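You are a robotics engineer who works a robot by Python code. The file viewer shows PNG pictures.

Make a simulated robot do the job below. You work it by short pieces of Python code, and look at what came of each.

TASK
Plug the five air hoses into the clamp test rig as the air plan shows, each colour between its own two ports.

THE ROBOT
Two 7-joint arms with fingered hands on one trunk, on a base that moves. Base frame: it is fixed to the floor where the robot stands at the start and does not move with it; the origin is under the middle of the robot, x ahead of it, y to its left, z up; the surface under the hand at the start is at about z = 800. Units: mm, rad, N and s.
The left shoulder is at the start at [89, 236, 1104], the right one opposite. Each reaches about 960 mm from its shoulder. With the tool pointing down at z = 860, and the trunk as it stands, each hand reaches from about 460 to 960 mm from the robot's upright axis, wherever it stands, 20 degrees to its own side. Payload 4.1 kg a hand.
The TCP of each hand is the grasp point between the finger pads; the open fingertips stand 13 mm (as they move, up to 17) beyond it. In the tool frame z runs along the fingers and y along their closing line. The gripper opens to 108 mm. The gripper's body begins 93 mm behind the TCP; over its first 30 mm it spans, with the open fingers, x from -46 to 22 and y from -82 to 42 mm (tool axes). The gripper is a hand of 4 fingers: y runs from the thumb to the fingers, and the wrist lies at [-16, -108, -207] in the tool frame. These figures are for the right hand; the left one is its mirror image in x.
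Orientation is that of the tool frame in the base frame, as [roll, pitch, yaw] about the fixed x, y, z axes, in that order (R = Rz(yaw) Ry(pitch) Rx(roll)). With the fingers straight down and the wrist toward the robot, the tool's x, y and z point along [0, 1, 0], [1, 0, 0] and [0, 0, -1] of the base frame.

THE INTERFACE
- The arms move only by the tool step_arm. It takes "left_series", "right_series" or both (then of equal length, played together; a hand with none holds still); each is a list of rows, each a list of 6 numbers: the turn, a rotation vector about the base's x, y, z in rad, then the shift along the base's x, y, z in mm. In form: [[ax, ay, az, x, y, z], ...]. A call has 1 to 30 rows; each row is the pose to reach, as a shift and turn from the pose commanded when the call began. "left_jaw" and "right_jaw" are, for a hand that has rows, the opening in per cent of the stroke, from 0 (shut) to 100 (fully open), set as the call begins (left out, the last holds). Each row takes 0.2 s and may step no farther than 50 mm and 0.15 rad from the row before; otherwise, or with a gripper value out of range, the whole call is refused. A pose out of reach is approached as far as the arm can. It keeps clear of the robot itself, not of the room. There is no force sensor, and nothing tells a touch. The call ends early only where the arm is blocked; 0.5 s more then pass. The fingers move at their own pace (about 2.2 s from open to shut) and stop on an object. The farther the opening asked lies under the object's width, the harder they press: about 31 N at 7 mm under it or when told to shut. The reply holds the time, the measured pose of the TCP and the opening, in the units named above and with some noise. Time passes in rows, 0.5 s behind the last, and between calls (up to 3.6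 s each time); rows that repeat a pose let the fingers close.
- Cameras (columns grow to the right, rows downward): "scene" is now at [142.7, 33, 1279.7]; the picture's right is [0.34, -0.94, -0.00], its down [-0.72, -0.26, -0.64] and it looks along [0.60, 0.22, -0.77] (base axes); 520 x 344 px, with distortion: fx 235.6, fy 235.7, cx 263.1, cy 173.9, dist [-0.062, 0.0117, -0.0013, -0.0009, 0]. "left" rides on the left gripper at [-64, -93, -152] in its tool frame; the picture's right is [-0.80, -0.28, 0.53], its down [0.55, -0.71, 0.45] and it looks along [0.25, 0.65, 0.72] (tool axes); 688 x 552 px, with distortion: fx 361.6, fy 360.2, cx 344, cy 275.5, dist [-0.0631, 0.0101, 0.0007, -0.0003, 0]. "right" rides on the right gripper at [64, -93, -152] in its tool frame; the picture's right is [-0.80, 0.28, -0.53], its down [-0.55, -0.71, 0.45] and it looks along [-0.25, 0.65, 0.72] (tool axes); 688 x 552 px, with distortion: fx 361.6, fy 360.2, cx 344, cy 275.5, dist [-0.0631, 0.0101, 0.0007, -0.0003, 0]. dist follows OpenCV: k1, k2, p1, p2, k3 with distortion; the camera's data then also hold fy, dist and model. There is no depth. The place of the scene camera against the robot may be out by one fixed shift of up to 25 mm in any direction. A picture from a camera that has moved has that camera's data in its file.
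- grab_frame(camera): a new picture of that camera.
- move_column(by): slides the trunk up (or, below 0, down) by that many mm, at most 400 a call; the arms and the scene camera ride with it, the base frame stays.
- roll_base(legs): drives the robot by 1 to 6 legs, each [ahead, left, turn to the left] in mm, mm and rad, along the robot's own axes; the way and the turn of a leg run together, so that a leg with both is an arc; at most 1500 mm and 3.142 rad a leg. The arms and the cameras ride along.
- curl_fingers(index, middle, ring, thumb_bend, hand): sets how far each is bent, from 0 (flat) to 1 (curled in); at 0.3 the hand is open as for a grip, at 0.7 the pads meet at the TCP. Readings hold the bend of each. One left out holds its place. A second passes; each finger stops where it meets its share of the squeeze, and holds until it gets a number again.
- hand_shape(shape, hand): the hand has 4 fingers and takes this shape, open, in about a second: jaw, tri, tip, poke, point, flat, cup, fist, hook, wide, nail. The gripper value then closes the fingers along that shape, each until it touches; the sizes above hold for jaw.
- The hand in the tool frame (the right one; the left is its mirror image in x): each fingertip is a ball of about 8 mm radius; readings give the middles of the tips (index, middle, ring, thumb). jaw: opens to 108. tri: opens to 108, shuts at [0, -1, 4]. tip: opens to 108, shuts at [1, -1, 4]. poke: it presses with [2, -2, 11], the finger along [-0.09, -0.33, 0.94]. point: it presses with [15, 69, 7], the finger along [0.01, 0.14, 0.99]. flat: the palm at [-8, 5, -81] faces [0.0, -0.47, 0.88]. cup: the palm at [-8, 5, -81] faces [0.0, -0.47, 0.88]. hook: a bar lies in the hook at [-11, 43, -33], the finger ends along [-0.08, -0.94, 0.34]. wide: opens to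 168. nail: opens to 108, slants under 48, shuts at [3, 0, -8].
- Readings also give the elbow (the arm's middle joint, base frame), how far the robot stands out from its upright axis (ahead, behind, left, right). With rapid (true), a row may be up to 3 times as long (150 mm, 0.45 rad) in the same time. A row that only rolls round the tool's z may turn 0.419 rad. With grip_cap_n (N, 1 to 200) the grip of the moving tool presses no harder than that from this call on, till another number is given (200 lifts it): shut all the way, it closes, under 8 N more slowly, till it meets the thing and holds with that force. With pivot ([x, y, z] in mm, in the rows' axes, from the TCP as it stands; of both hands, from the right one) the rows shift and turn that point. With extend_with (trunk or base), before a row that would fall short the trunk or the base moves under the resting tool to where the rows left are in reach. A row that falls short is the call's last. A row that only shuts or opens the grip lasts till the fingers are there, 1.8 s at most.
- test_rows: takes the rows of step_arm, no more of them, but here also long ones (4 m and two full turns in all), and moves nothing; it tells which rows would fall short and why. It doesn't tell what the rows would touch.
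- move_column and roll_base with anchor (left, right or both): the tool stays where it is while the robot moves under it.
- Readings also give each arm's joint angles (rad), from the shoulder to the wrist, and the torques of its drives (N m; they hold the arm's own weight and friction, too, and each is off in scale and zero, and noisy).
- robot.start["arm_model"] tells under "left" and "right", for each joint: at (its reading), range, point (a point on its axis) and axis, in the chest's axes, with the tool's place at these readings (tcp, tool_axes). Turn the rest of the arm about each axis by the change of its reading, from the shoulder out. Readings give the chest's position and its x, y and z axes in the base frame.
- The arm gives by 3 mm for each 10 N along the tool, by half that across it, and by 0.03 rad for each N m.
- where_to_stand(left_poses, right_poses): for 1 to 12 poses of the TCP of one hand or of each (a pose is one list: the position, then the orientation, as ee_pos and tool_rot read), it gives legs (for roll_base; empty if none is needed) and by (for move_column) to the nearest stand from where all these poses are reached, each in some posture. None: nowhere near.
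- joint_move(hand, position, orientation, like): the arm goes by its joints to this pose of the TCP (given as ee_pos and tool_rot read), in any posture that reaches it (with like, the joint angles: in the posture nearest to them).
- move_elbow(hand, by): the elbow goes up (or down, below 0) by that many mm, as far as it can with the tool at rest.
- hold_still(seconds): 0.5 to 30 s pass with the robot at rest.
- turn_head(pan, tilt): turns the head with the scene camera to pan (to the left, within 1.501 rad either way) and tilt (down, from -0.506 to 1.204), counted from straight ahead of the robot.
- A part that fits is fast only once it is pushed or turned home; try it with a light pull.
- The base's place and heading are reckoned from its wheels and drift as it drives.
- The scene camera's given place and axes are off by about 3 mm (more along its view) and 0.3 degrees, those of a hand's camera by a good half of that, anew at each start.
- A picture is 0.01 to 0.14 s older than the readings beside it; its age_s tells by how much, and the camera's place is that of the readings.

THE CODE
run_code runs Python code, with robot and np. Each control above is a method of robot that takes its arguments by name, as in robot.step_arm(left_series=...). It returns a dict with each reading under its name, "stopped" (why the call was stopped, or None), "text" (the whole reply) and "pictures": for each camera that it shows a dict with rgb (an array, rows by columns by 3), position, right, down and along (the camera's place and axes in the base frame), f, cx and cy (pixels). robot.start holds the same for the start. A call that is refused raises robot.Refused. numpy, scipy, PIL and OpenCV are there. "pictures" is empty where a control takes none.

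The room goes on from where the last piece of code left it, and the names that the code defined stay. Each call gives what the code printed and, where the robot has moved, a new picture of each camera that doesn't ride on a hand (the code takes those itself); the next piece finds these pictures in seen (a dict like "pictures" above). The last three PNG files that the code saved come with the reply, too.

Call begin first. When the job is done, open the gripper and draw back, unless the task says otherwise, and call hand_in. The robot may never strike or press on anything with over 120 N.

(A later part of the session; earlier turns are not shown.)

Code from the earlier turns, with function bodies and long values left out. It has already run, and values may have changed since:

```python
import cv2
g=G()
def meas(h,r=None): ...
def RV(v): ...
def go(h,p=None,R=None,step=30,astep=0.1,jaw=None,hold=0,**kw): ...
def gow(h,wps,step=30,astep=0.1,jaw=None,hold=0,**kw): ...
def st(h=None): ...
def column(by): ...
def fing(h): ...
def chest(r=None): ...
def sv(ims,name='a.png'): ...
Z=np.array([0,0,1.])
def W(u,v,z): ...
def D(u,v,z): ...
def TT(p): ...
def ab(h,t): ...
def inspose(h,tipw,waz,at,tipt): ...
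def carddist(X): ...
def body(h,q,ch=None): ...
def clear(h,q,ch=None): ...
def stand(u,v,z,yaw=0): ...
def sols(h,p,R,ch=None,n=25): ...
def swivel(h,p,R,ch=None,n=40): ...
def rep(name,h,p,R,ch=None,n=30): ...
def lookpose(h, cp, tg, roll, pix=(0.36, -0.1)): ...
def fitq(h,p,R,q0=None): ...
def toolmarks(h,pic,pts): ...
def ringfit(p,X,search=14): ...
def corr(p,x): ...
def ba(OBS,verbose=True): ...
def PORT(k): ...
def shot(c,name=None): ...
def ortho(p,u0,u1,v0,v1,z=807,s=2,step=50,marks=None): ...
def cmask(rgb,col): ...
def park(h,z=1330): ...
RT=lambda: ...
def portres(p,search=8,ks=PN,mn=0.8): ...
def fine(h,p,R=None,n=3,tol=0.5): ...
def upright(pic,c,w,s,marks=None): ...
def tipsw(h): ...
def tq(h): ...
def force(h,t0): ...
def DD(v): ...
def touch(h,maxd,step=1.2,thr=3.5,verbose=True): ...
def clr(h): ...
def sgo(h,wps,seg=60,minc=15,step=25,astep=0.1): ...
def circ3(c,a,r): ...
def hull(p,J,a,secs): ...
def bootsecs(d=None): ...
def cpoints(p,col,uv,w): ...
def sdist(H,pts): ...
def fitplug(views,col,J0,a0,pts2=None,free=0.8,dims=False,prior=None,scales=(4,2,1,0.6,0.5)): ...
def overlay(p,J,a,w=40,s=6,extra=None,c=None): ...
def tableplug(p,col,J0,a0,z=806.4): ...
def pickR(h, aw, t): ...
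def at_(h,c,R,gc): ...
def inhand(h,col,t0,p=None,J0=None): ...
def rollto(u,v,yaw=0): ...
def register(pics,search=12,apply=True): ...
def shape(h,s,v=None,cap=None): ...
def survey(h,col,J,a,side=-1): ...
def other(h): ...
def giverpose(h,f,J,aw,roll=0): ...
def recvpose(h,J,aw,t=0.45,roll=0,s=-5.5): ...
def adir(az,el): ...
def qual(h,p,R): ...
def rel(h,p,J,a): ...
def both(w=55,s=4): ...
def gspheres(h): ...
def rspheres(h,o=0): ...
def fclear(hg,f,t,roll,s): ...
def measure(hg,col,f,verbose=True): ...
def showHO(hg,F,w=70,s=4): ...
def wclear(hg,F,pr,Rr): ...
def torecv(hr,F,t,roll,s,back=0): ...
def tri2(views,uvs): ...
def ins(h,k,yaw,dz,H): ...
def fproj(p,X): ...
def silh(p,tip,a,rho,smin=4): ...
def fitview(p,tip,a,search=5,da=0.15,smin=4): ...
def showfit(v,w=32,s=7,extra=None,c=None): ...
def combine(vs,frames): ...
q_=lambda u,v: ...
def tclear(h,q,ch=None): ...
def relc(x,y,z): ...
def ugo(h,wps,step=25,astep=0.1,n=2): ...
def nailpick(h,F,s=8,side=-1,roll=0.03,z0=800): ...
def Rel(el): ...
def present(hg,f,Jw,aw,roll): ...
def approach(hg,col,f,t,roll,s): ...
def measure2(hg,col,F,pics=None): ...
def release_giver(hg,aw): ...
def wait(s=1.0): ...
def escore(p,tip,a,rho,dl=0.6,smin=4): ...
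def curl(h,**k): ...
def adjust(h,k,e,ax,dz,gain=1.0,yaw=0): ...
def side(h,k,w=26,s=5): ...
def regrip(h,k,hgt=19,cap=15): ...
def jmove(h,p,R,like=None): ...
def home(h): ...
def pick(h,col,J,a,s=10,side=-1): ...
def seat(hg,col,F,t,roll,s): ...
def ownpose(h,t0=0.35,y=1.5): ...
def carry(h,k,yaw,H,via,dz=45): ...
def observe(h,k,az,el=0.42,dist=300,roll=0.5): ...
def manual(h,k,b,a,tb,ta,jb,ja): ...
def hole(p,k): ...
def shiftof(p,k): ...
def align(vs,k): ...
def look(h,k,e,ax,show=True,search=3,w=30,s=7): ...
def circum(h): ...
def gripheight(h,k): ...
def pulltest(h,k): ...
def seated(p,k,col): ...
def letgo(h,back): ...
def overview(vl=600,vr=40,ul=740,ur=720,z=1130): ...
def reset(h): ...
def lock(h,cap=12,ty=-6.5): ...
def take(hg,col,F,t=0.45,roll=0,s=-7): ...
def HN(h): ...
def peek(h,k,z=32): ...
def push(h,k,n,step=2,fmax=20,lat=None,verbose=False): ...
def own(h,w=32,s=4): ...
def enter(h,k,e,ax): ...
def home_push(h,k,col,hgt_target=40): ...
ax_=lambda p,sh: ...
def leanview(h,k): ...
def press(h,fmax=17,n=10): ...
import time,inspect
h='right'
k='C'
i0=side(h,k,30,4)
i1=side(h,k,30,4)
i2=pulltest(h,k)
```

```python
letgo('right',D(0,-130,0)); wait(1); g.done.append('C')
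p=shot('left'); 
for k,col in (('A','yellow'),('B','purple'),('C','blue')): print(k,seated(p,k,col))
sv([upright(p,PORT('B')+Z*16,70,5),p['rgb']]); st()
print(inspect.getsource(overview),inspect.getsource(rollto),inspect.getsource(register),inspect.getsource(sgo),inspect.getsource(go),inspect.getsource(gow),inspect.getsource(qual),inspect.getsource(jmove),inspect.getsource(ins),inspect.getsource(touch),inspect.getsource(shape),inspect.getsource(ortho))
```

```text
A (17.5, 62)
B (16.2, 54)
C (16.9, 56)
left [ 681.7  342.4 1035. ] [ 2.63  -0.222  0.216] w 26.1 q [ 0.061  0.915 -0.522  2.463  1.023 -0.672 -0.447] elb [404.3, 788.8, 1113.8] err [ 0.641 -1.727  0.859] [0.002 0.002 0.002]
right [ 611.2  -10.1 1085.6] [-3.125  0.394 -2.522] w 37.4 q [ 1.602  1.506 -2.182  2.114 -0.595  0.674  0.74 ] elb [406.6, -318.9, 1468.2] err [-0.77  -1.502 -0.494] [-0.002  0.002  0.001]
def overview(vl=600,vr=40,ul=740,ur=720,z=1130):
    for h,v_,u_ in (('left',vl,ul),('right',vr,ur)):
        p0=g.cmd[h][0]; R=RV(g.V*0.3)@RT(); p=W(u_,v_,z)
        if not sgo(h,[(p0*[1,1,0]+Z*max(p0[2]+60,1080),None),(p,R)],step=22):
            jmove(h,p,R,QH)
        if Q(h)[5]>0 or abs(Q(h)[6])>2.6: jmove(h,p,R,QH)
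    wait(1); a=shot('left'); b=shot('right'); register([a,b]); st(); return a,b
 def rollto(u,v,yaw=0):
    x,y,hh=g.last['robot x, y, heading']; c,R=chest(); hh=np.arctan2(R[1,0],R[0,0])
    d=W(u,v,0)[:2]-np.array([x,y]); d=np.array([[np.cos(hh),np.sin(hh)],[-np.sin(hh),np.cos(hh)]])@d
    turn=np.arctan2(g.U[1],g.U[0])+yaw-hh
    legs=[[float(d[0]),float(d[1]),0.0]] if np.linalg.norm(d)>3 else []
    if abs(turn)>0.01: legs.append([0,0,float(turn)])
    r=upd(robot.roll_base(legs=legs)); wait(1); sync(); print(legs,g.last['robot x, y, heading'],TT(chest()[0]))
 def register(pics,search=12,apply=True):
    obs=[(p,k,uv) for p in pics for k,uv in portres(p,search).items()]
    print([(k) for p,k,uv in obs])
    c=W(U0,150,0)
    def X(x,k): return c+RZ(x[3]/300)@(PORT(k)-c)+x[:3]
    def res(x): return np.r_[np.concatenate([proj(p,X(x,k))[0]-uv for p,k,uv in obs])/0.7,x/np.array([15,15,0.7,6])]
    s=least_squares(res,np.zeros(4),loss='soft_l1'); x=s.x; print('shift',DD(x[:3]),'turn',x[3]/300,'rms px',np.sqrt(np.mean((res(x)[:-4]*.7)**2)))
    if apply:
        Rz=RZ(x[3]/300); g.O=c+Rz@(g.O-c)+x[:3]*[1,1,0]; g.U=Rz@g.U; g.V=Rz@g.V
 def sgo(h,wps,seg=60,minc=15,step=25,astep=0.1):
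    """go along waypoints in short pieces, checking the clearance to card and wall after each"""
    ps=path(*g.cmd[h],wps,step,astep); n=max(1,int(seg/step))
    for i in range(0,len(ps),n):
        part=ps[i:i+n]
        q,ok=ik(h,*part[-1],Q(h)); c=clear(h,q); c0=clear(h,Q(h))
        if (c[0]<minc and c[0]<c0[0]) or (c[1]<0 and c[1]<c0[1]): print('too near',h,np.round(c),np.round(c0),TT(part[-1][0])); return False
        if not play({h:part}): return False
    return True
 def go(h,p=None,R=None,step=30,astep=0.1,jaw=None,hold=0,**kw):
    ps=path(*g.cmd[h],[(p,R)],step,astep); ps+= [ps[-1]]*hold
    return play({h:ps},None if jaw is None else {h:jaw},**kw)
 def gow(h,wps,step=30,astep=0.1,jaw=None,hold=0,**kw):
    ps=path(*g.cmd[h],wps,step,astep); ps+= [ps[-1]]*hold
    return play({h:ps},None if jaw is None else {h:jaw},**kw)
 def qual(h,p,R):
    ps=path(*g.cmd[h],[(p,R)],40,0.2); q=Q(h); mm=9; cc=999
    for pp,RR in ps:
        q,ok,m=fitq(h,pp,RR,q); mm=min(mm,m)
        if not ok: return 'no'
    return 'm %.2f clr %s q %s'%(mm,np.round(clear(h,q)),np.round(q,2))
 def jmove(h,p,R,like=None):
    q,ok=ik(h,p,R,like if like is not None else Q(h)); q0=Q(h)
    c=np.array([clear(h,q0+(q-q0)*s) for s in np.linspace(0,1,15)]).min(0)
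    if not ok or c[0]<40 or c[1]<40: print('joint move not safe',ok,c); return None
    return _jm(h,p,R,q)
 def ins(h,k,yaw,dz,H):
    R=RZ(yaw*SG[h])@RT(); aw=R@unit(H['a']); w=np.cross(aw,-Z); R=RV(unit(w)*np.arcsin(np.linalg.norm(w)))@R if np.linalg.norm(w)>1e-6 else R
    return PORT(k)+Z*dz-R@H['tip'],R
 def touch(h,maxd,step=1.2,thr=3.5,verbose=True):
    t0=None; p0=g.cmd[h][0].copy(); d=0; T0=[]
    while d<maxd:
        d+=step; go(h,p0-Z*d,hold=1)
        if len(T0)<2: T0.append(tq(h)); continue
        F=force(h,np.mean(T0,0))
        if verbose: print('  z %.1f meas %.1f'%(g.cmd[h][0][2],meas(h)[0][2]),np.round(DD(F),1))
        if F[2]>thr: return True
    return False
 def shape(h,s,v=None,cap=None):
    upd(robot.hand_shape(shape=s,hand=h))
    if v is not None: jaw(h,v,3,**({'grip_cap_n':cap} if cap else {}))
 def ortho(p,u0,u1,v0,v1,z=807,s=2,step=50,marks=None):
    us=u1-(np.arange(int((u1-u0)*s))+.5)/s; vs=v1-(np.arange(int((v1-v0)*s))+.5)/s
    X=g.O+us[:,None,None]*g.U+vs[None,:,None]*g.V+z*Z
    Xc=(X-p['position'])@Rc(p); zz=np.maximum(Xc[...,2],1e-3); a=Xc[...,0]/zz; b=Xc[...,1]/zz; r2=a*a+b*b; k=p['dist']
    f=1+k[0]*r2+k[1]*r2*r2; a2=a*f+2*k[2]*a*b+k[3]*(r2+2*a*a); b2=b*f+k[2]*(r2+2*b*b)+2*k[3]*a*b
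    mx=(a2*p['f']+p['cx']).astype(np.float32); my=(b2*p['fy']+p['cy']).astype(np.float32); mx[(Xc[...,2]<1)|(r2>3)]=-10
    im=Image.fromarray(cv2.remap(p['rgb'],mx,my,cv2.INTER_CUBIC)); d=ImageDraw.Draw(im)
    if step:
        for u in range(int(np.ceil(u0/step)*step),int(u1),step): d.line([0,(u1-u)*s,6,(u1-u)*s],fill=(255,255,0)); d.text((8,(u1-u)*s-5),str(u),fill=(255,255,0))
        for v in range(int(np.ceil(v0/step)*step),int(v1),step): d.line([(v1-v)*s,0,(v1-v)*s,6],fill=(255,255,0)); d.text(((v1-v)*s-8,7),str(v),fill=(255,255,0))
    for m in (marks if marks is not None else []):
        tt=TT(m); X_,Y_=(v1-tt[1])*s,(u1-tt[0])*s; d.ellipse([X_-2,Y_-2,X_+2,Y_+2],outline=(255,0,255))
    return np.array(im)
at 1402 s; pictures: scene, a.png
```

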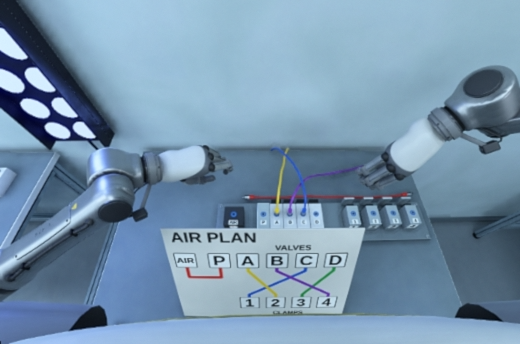

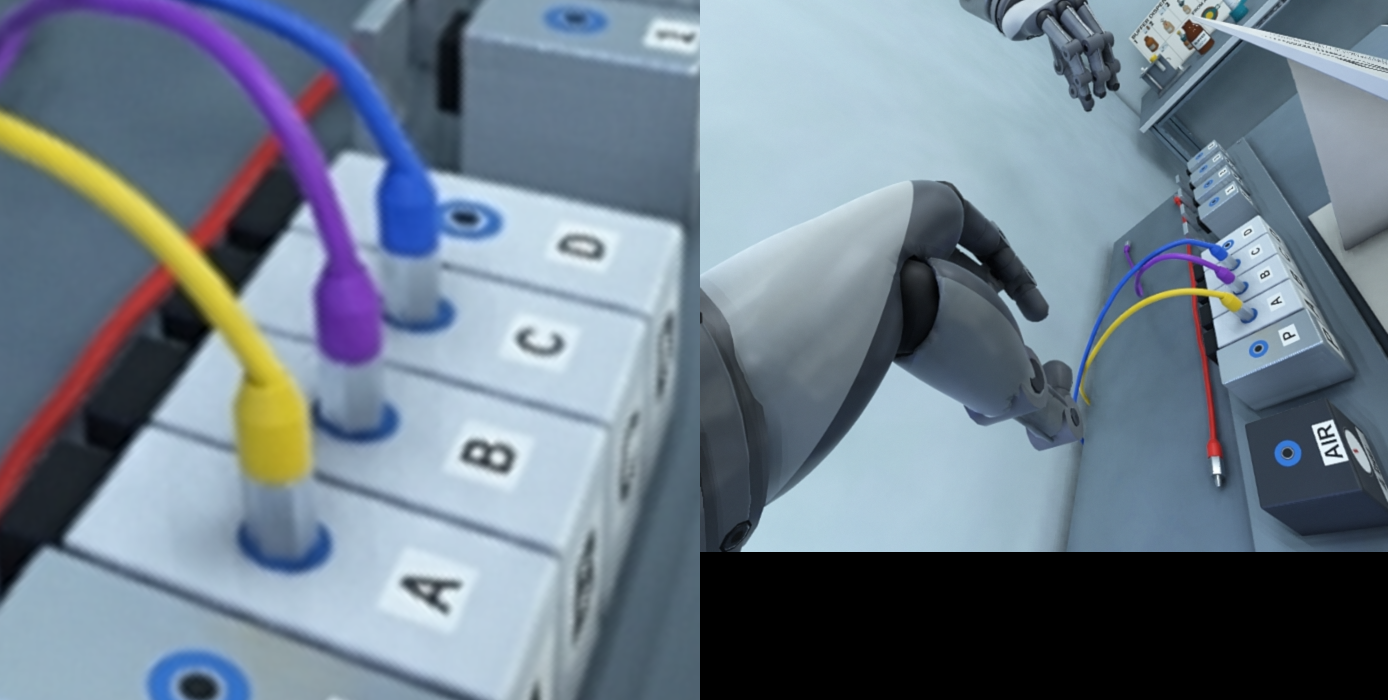

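```python
for h,v_ in (('left',620),('right',-20)):
    p0=g.cmd[h][0]; t_=TT(p0)
    print(sgo(h,[(W(t_[0],t_[1],1130),None),(W(680,v_,1160),None)]))
    reset(h)
wait(1)
a=shot('left'); b=shot('right'); sv([a['rgb'],b['rgb']]); print(TT(chest()[0]),clr('left'),clr('right'))
```

```text
True
left [ 790.9  611.8 1088.3] [3.04  0.002 1.454] w 26.1 q [ 0.935  1.747 -1.525  2.351  0.316 -0.71   1.58 ] elb [447.1, 862.3, 1433.4] err [ 0.387 -0.474 -0.3  ] [-0.002 -0.001 -0.   ]
True
right [ 698.6 -183.1 1086.1] [ 3.041 -0.001  1.455] w 37.4 q [ 1.025  1.738 -1.62   2.342  0.305 -0.702  1.592] elb [307.2, -349.3, 1431.1] err [ 0.178  0.591 -0.4  ] [ 0.001 -0.001  0.001]
[ 191.93   295.315 1352.3  ] [202. 151.] [219. 149.]
at 1418 s; pictures: scene, a.png
```

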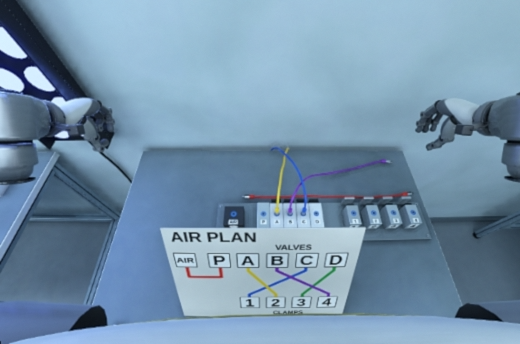

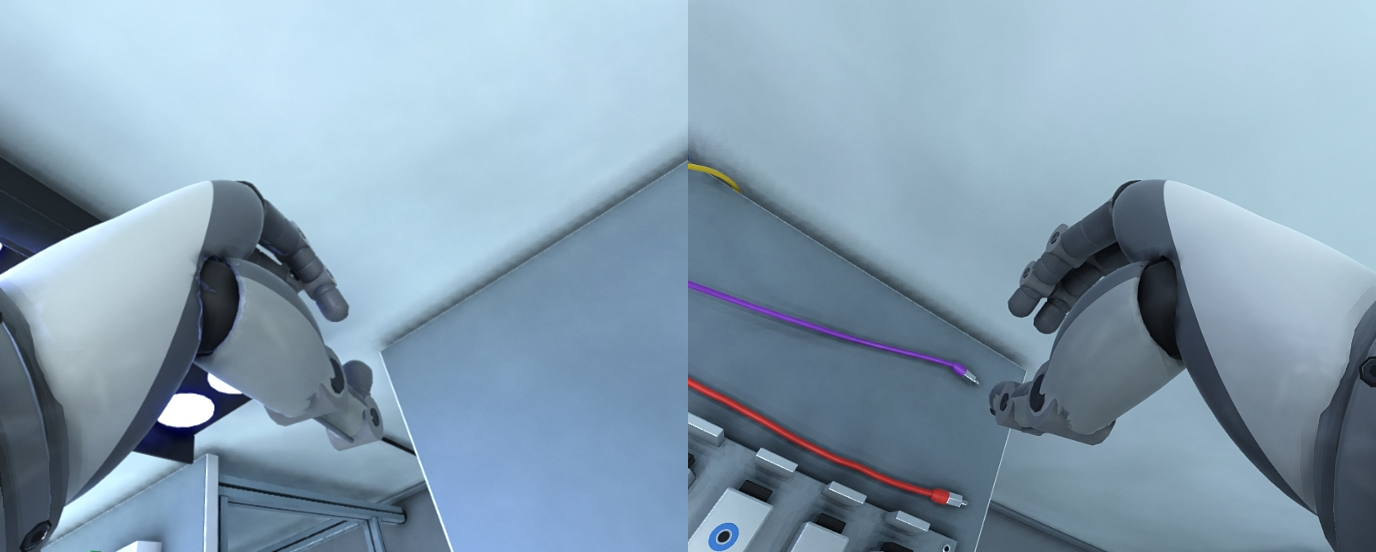

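```python
for h in ('left','right'): go(h,g.cmd[h][0]+Z*90)
rollto(-190,298); rollto(-190,420)
wait(1); s_=shot('scene'); a=shot('left'); b=shot('right'); sv([a['rgb'],b['rgb']]); st()
sv(ortho(s_,230,560,-50,820,s=1.8),'b.png')
```

```text
[[-378.1265477131205, 2.0150846885124545, 0.0]] [-157.4, 322.2, -0.12] [-194.608  298.861 1353.1  ]
[[5.168799816740431, 121.75280557536198, 0.0]] [-139.5, 441.2, -0.12] [-188.064  421.757 1353.6  ]
left [ 428.8  779.5 1177.9] [ 3.04  -0.001  1.453] w 26.1 q [ 1.112  1.868 -1.421  2.445  0.716 -0.775  1.335] elb [50.3, 1029.6, 1467.9] err [ 0.1  0.3 -0.1] [0. 0. 0.]
right [ 337.4  -14.9 1177.3] [3.043 0.    1.457] w 37.4 q [ 1.204  1.852 -1.518  2.438  0.712 -0.773  1.337] elb [-86.2, -171.3, 1469.1] err [0.  0.3 0.1] [0. 0. 0.]
at 1428 s; pictures: scene, a.png, b.png
```

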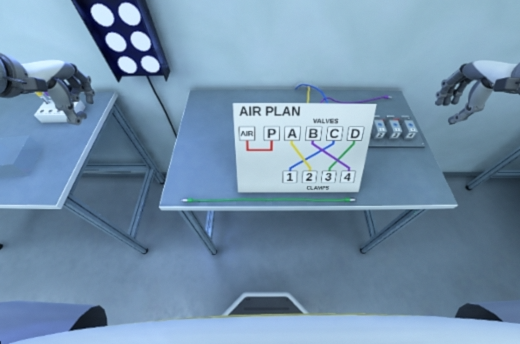

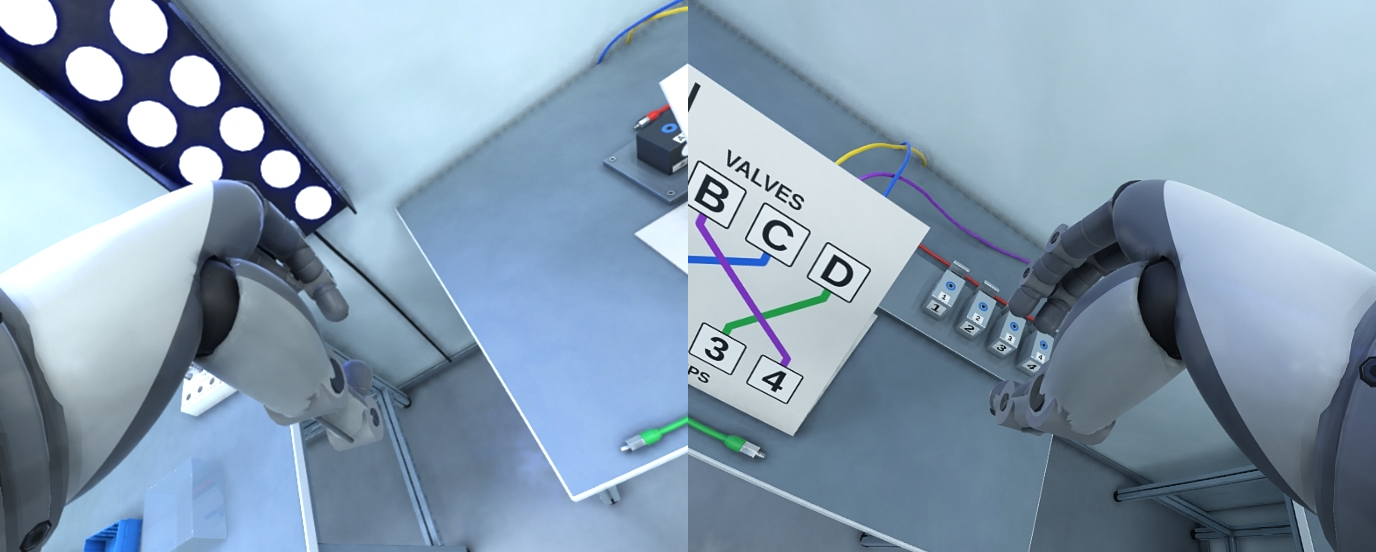

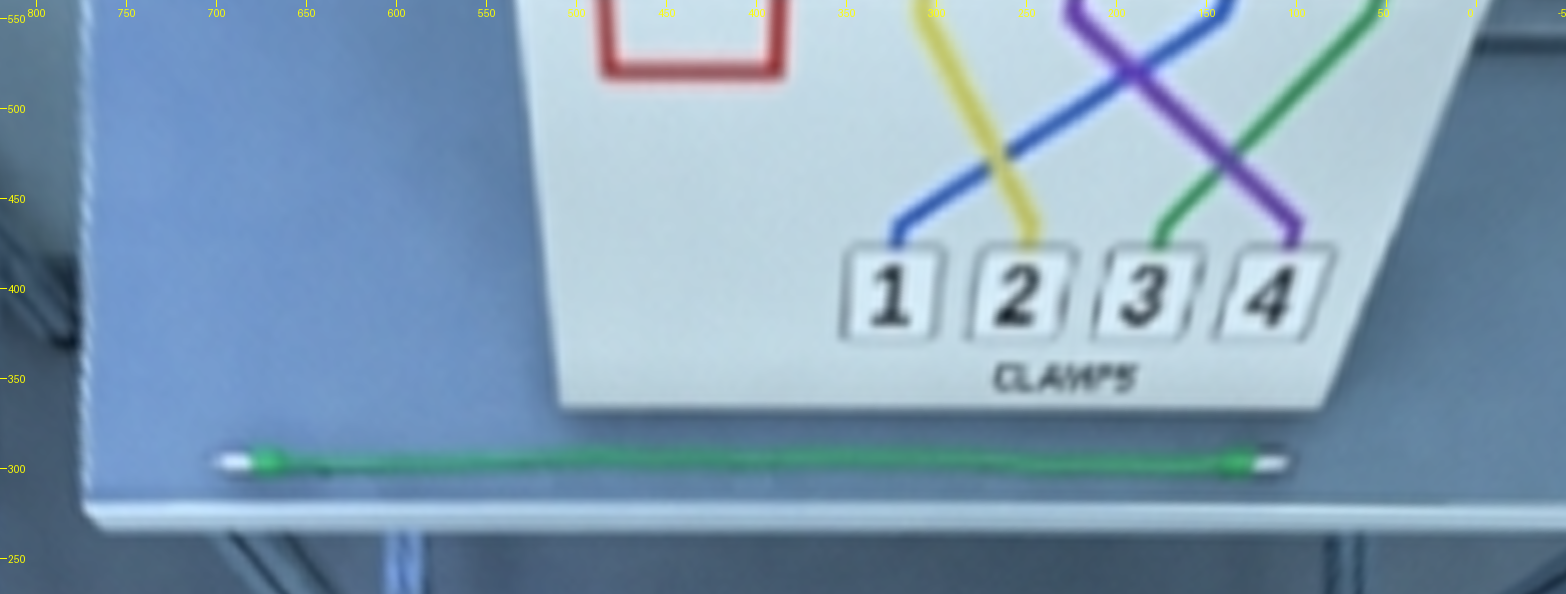

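```python
register([a,b],apply=False)
sv([ortho(a,250,400,600,800,s=3),ortho(b,250,400,30,230,z=803,s=3)],'b.png')
h='left'; shape(h,'nail',22,5)
print(qual(h,W(304,700,1000),RT()),qual(h,W(304,690,805),RT()))
sgo(h,[(W(320,740,1050),RT())]); F=survey(h,'green',W(304,680,806.4),g.V); sv([overlay(F['p'],F['J'],F['a'],60,4),F['p']['rgb']]); st(h)
```

```text
['1', '2', '3', '4']
shift [-6.784 -0.308 -0.017] turn 7.729660301019751e-05 rms px 0.027403766156599698
m 0.06 clr [204. 550.] q [ 0.87  1.36 -1.56  2.39  0.24 -1.1   1.69] m 0.08 clr [153. 550.] q [ 0.61  1.05 -1.6   1.91 -0.11 -0.93  1.83]
J [300.418 688.213 806.394] a [-0.081  0.997 -0.   ] [44] clear [193. 551.]
left [388.2 683.1 872. ] [ 3.14  -0.004  1.456] w 24.5 q [ 0.639  1.22  -1.559  2.098 -0.026 -0.946  1.759] elb [162.9, 984.9, 1247.8] err [0.847 3.319 0.   ] [ 0.004 -0.002  0.002]
at 1440 s; pictures: scene, b.png, a.png
```

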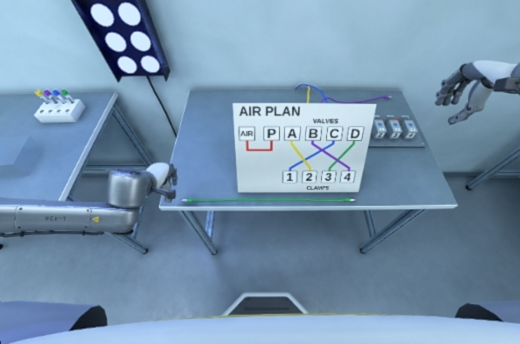

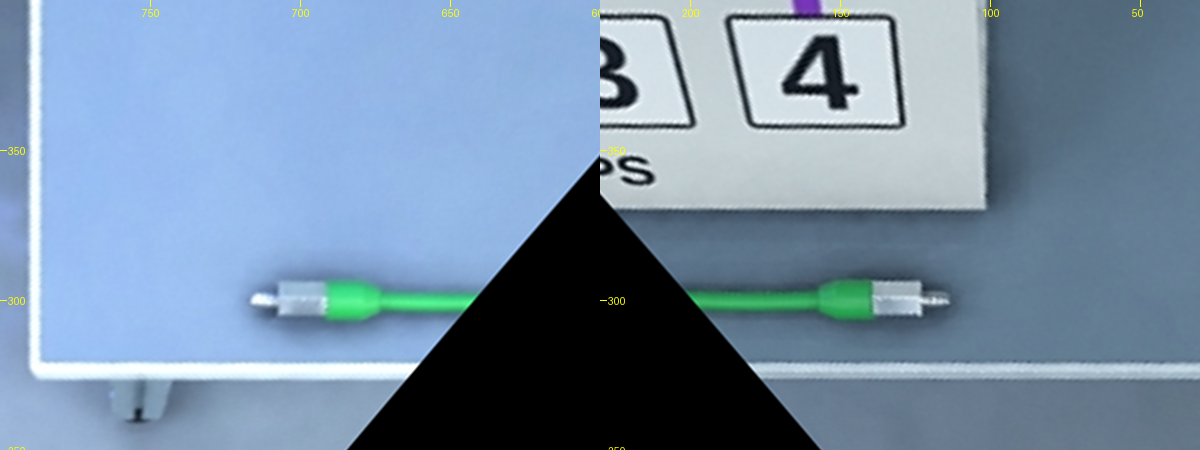

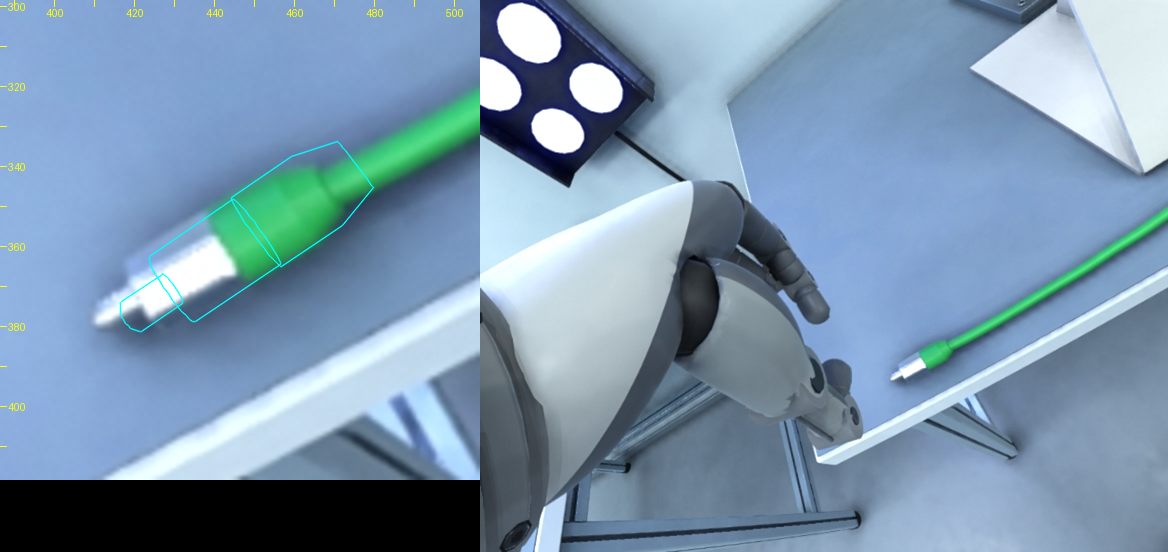

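```python
f=pick('left','green',W(300.4,693,806.4),g.V)
```

```text
J [301.54  692.222 806.372] a [-0.003  1.     0.006] [92] clear [206. 557.]
touch True [301.501 704.022 797.9  ] [array([320.2, 704.9, 808.7]), array([280.9, 706.4, 809.1])]
widths [9.3, 7.9, 8.0, 5.8]
left nail 2.8 [0.73, 1.0, 1.0, 0.28] [[-3.0, 9.7, -6.9], [9.0, -2.8, -62.4], [28.2, -4.4, -71.2], [-1.9, -10.0, -9.1]]
[-13.924   0.787   0.718] -103.21249272494346 [115]
clear [172. 555.]
at 1462 s; pictures: scene, a.png
```

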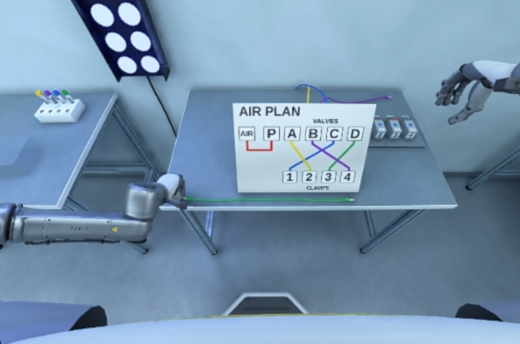

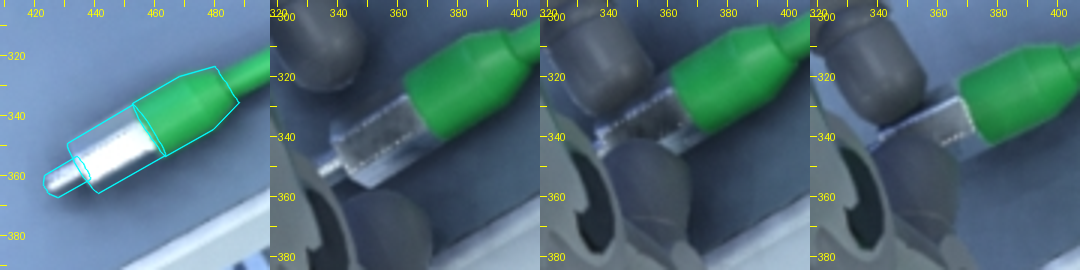

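```python
h='left'
i0=overlay(f['p'],f['J'],f['a'],45,5)
go(h,g.cmd[h][0]+D(10,4,50),step=8); wait(1); fing(h)
f2=inhand(h,'green',f['t'],J0=f['Jt']); print(f2['Jt'],np.degrees(f2['t']),f2['n'])
sv([i0,overlay(f2['p'],f2['J'],f2['a'],45,5),f2['p']['rgb']])
```

```text
left nail 2.8 [0.73, 1.0, 1.0, 0.28] [[-4.1, 11.0, -7.5], [9.0, -2.8, -62.4], [28.2, -4.4, -71.2], [-1.9, -10.0, -9.1]]
[-13.656   0.764   1.768] -106.43394912688356 [116]
at 1465 s; pictures: scene, a.png
```

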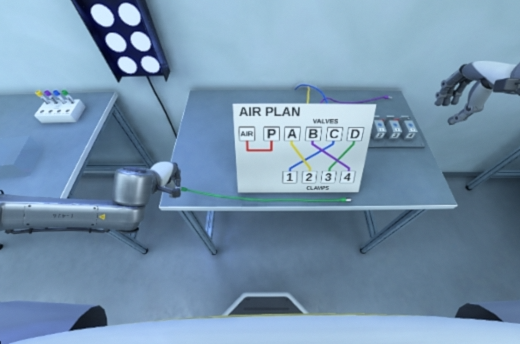

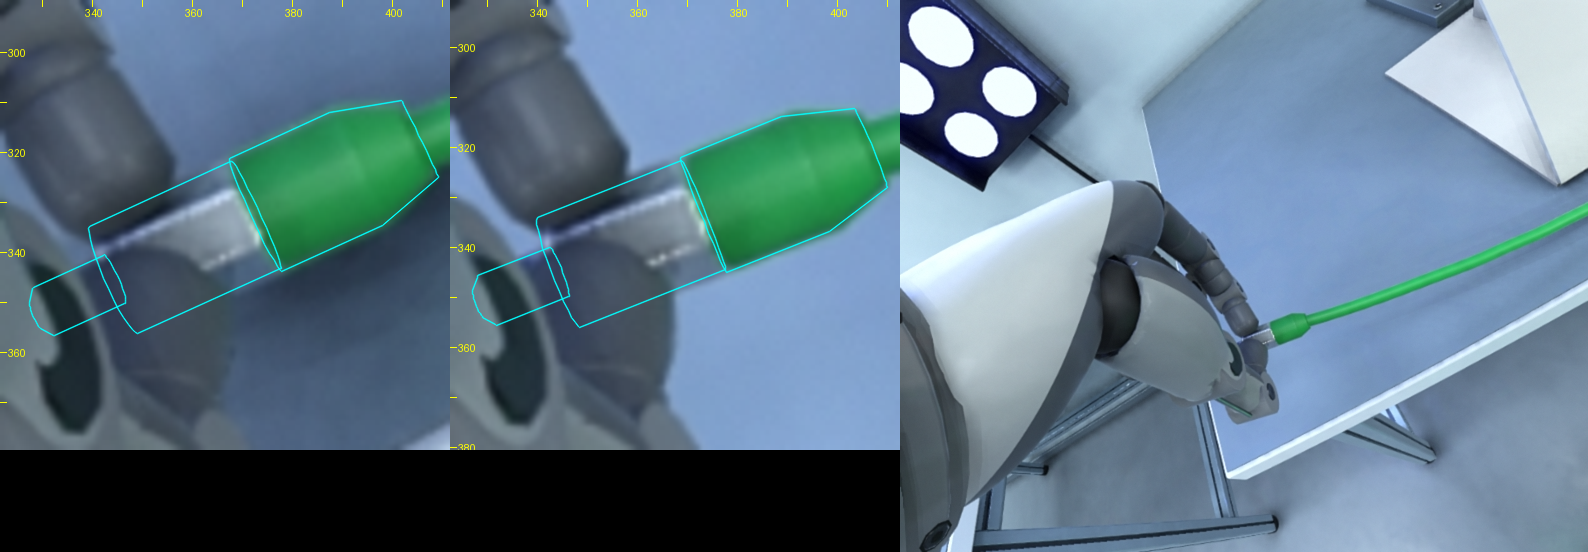

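```python
f=f2; hg='left'; hr='right'
aw=adir(np.pi/2,-0.3); Jw=W(345,610,1040)
pr,Rr=recvpose(hr,Jw,aw,0.45,0,-6.5); bw=Rr@ab(hr,0.45)[1]
print(qual(hr,pr-aw*90+bw*110,Rr),qual(hr,pr,Rr),qual(hg,*giverpose(hg,f,Jw,aw,1.0)))
shape(hr,'jaw',45)
present(hg,f,Jw,aw,1.0); wait(0.7)
f=inhand(hg,'green',f['t'],J0=f['Jt']); print(f['Jt'],np.degrees(f['t']),f['n'])
sv([overlay(f['p'],f['J'],f['a'],45,5),f['p']['rgb']])
```

```text
m 0.05 clr [157. 511.] q [ 1.66  0.71 -1.9   2.2   0.13 -0.87  2.93] m 0.05 clr [ 85. 511.] q [ 1.26  0.48 -1.77  1.93 -0.02 -0.93  2.74] m 0.40 clr [116. 409.] q [ 1.28  1.05 -1.54  1.62  2.22 -1.14  0.74]
left nail 2.5 [0.73, 1.0, 1.0, 0.28] [[-4.8, 8.6, -7.9], [9.0, -2.8, -62.4], [28.2, -4.4, -71.2], [-1.7, -9.7, -8.9]]
present True [120. 413.]
[-14.924  -0.113   0.378] -113.48485279168959 [119]
at 1480 s; pictures: scene, a.png
```

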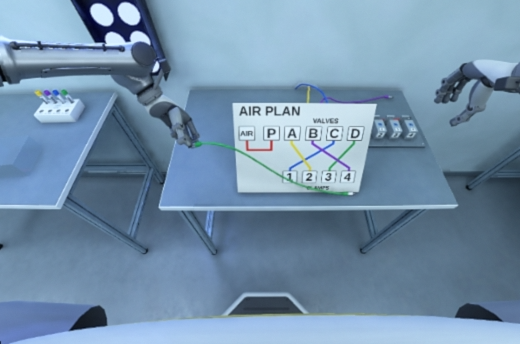

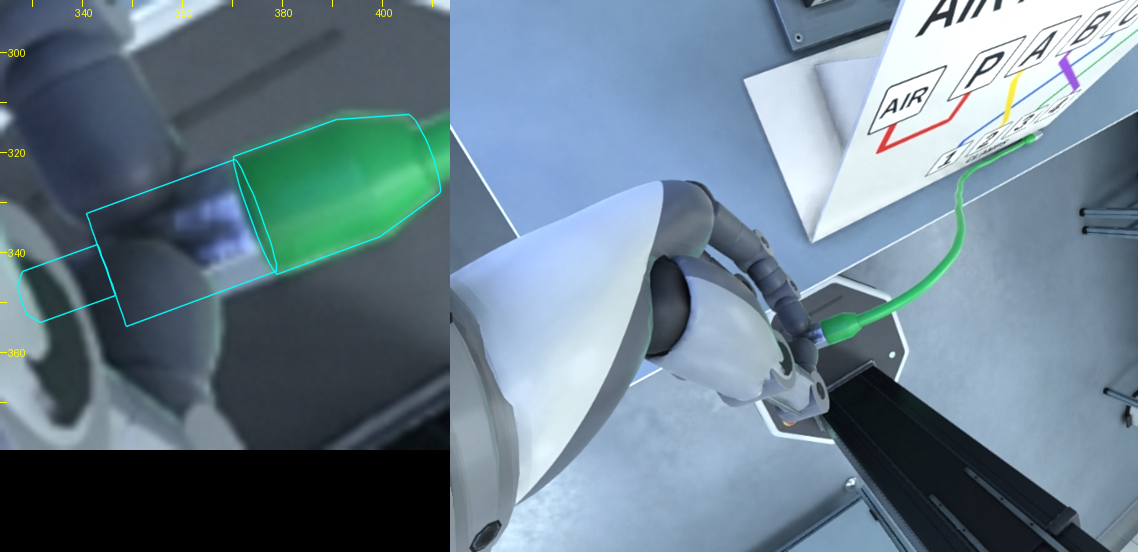

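```python
F=approach(hg,'green',f,0.45,0,-6.5); sv(showHO(hg,F)); st()
```

```text
clear [ 96. 521.]
J [ 345.152  614.744 1038.72 ] a [ 0.014  0.962 -0.271] o [ 0.59  -0.761 -0.083] [96, 114] in receiver [ 3.103  1.296 38.061] [ 0.37  -0.072  0.926] in giver [-13.696   1.402   1.798] [ 0.953  0.009 -0.304]
J [ 345.618  614.524 1039.564] a [ 0.025  0.965 -0.263] o [ 0.257 -0.351 -0.031] [105, 114] in receiver [ 6.991  2.438 20.253] [0.442 0.014 0.897] in giver [-13.928   0.697   1.243] [ 0.948  0.007 -0.317]
finger clearance 4.2
left [ 415.2  587.4 1035.4] [-2.037  0.421  1.733] w 2.4 q [ 1.335  1.072 -1.606  1.641  2.264 -1.103  0.714] elb [296.5, 883.3, 1374.9] err [ 0.469  5.362 -0.395] [-0.002  0.001 -0.002]
right [ 411.9  554.6 1046. ] [-3.137 -0.847  1.437] w 31.4 q [ 1.072  0.487 -1.583  1.969 -0.014 -0.977  2.519] elb [243.8, 67.2, 1196.9] err [ 0.5    2.732 -0.152] [0.001 0.003 0.001]
at 1501 s; pictures: scene, a.png
```

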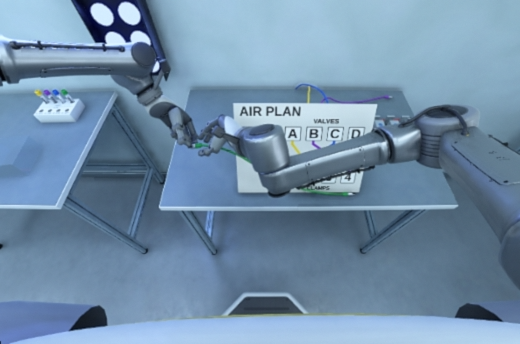

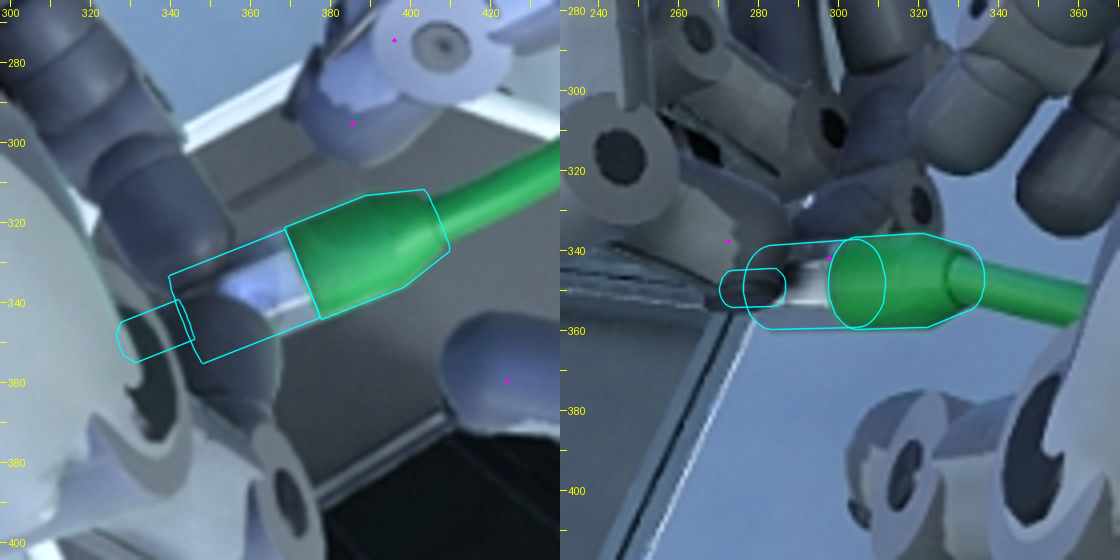

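```python
print(take(hg,'green',F)); st()
```

```text
J [ 344.452  615.249 1038.527] a [ 0.025  0.965 -0.261] o [ 0.878 -1.308 -0.071] [111, 113] in receiver [2.55  1.618 9.514] [ 0.436 -0.     0.9  ] in giver [-13.563   1.341   2.224] [ 0.948  0.006 -0.318]
clearance 4.5 error [-0.502 -0.58  -0.485]
right jaw 6.2 [0.67, 0.69, 0.71, 0.66] [[8.6, 8.8, 4.9], [-10.5, 10.7, 3.2], [-28.5, 4.4, 0.8], [-0.4, -14.0, 3.6]]
left nail 3.2 [0.73, 1.0, 1.0, 0.28] [[-3.3, 10.0, -7.9], [9.0, -2.8, -62.4], [28.2, -4.4, -71.2], [-2.4, -10.0, -9.0]]
right jaw 3.4 [0.68, 0.69, 0.71, 0.68] [[8.6, 8.8, 4.9], [-8.7, 9.3, 4.5], [-28.6, 2.9, 0.8], [0.4, -11.8, 3.1]]
right fingers 8.4 [0.67, 0.68, 0.71, 0.7] [[9.3, 11.1, 5.1], [-8.6, 9.2, 4.4], [-28.6, 2.9, 0.8], [0.2, -10.7, 5.0]]
right fingers 8.3 [0.67, 0.68, 0.71, 0.7] [[9.1, 10.3, 5.5], [-8.6, 9.2, 4.4], [-28.6, 2.9, 0.8], [0.2, -10.7, 5.0]]
True
left [ 455.4  700.5 1070. ] [-2.037  0.422  1.731] w 25.6 q [ 1.302  1.162 -1.534  1.403  2.318 -1.356  0.485] elb [273.5, 915.5, 1383.3] err [0.11  3.596 0.746] [-0.003  0.001 -0.004]
right [ 413.9  565.1 1042.8] [-3.135 -0.853  1.418] w 8.3 q [ 1.058  0.452 -1.576  1.939 -0.026 -0.993  2.527] elb [243.3, 78.1, 1193.5] err [1.086 3.036 0.552] [-0.001  0.005 -0.006]
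at 1518 s; pictures: scene, a.png
```

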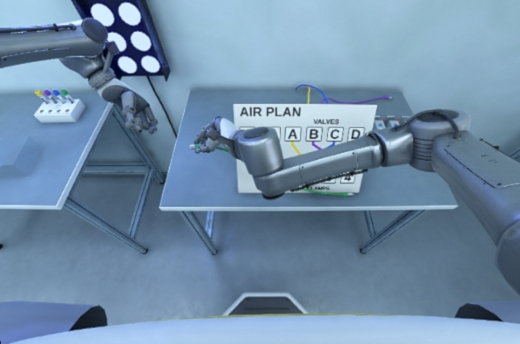

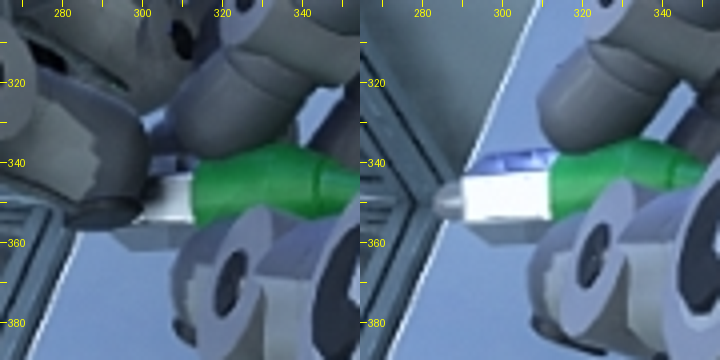

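```python
go('left',W(330,800,1120)); reset('left')
h='right'
sgo(h,[(W(325,560,1110),None),(W(322,450,1160),None)],step=10)
column(150); wait(0.5); fing(h)
sgo(h,[(W(322,380,g.cmd[h][0][2]),None)],step=10); column(100); wait(1); fing(h); st(); print(TT(chest()[0]))
sv([shot('right')['rgb'],shot('left')['rgb']])
```

```text
left [ 429.9  780.7 1083. ] [3.041 0.001 1.45 ] w 25.6 q [ 0.941  1.742 -1.534  2.347  0.311 -0.712  1.58 ] elb [85.2, 1030.1, 1430.7] err [ 0.287 -0.874 -1.7  ] [-0.001 -0.    -0.004]
right fingers 8.3 [0.67, 0.69, 0.71, 0.7] [[9.1, 10.3, 5.5], [-8.6, 9.2, 4.4], [-28.6, 2.9, 0.8], [0.2, -10.7, 5.0]]
right fingers 8.3 [0.67, 0.69, 0.71, 0.7] [[9.1, 10.3, 5.5], [-8.6, 9.2, 4.4], [-28.6, 2.9, 0.8], [0.2, -10.7, 5.0]]
left [ 431.7  781.4 1164.9] [3.041 0.001 1.452] w 25.6 q [ 0.963  1.745 -1.555  2.346  0.312 -0.705  1.58 ] elb [84.5, 1029.2, 1510.7] err [ 0.2  0.1 -0.1] [0. 0. 0.]
right [ 365.4  343.7 1240.8] [-3.132 -0.853  1.417] w 8.3 q [ 1.079  1.175 -1.485  2.452  0.119 -0.785  2.449] elb [125.3, -124.7, 1405.1] err [ 0.2  0.2 -0.1] [0. 0. 0.]
[-186.241  421.668 1432.4  ]
at 1536 s; pictures: scene, a.png
```

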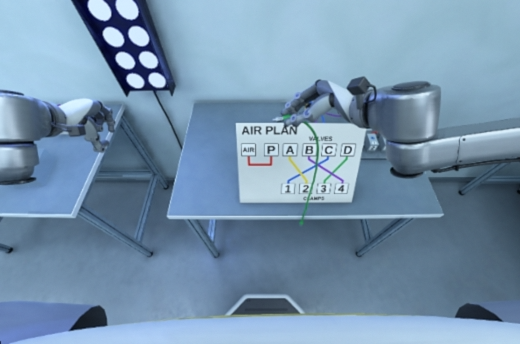

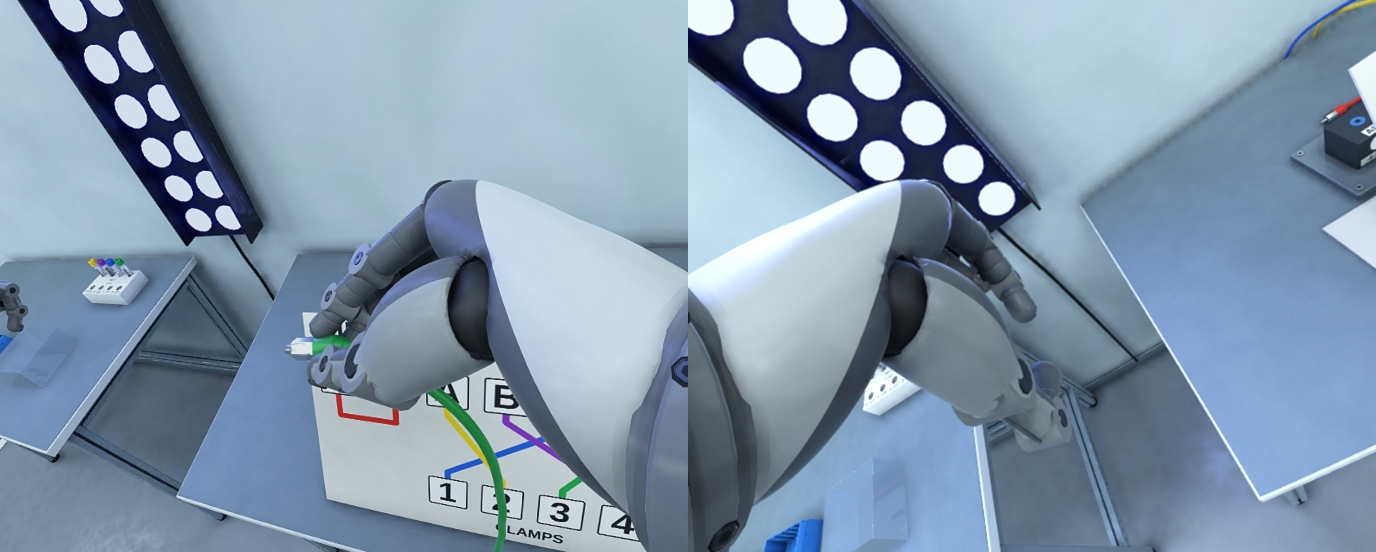

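```python
h='right'; R=g.cmd[h][1]
for P_ in (W(322,350,1400),W(322,200,1420),W(322,0,1420)): print(qual(h,P_,R))
sgo(h,[(W(322,330,1410),None)],step=10); wait(1.5); fing(h); st(h)
sv([shot('right')['rgb'],cv2.resize(shot('scene')['rgb'],None,fx=1.6,fy=1.6,interpolation=cv2.INTER_CUBIC)])
```

```text
m 0.05 clr [360. 533.] q [ 2.17  1.39 -2.3   2.46  0.16 -0.38  2.9 ]
no
m 0.05 clr [405. 533.] q [ 2.16  2.06 -2.02  2.01  2.38 -0.77  0.42]
right fingers 8.3 [0.67, 0.69, 0.71, 0.7] [[9.1, 10.3, 5.5], [-8.6, 9.2, 4.4], [-28.6, 2.9, 0.8], [0.2, -10.7, 5.0]]
right [ 360.5  294.2 1409.5] [-3.133 -0.852  1.418] w 8.3 q [ 2.066  1.508 -2.093  2.522  0.503 -0.426  2.545] elb [33.9, -123.3, 1622.2] err [ 0.278  0.686 -0.5  ] [-0.001 -0.     0.   ]
at 1544 s; pictures: scene, a.png
```

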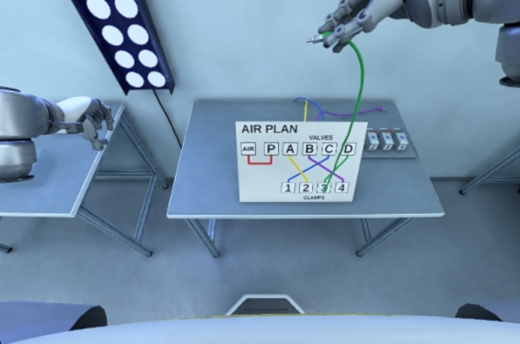

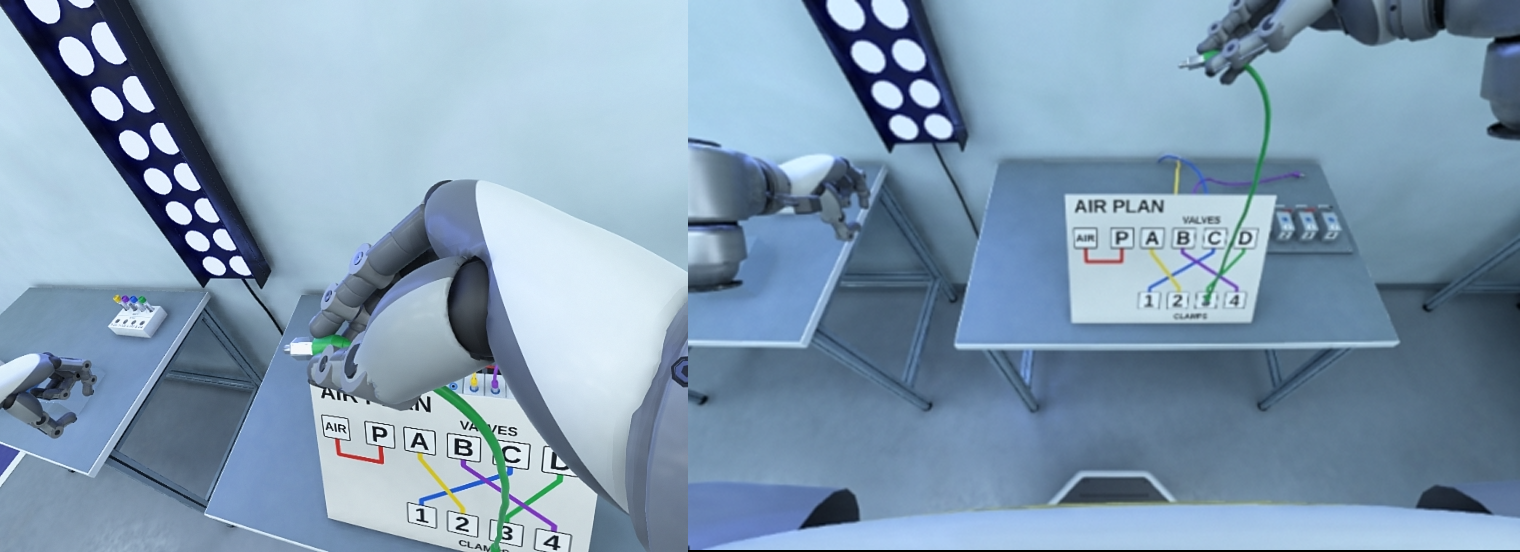

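```python
rollto(-188,258)
h='right'; R=g.cmd[h][1]; print(TT(g.cmd[h][0]))
R1=RV(g.U*0.5)@R
print(DD(R1@HN(h)['a']),DD(R@HN(h)['a']))
if (R1@HN(h)['a'])[2]>(R@HN(h)['a'])[2]: R1=RV(g.U*-0.5)@R
print(qual(h,W(330,20,1390),R1))
sgo(h,[(W(330,20,1390),R1)],step=10,astep=0.05); wait(1.5); fing(h); st(h)
sv([shot('right')['rgb'],cv2.resize(shot('scene')['rgb'],None,fx=1.6,fy=1.6,interpolation=cv2.INTER_CUBIC)])
```

```text
[[3.9387767649989223, -160.52378079483947, 0.0]] [-154.8, 280.8, -0.121] [-184.526  260.07  1427.3  ]
[ 323.525  165.546 1409.3  ]
[0.031 0.984 0.176] [ 0.031  0.948 -0.317]
no
right fingers 8.3 [0.67, 0.69, 0.71, 0.7] [[9.1, 10.3, 5.5], [-8.6, 9.2, 4.4], [-28.6, 2.9, 0.8], [0.2, -10.7, 5.0]]
right [ 333.5  -16.2 1389.2] [ 3.135 -0.355  1.423] w 8.3 q [ 2.512  1.644 -2.393  2.491  1.276 -0.707  1.557] elb [-58.4, -293.7, 1642.1] err [ 1.405 -0.889 -0.8  ] [-0.     0.007 -0.001]
at 1555 s; pictures: scene, a.png
```

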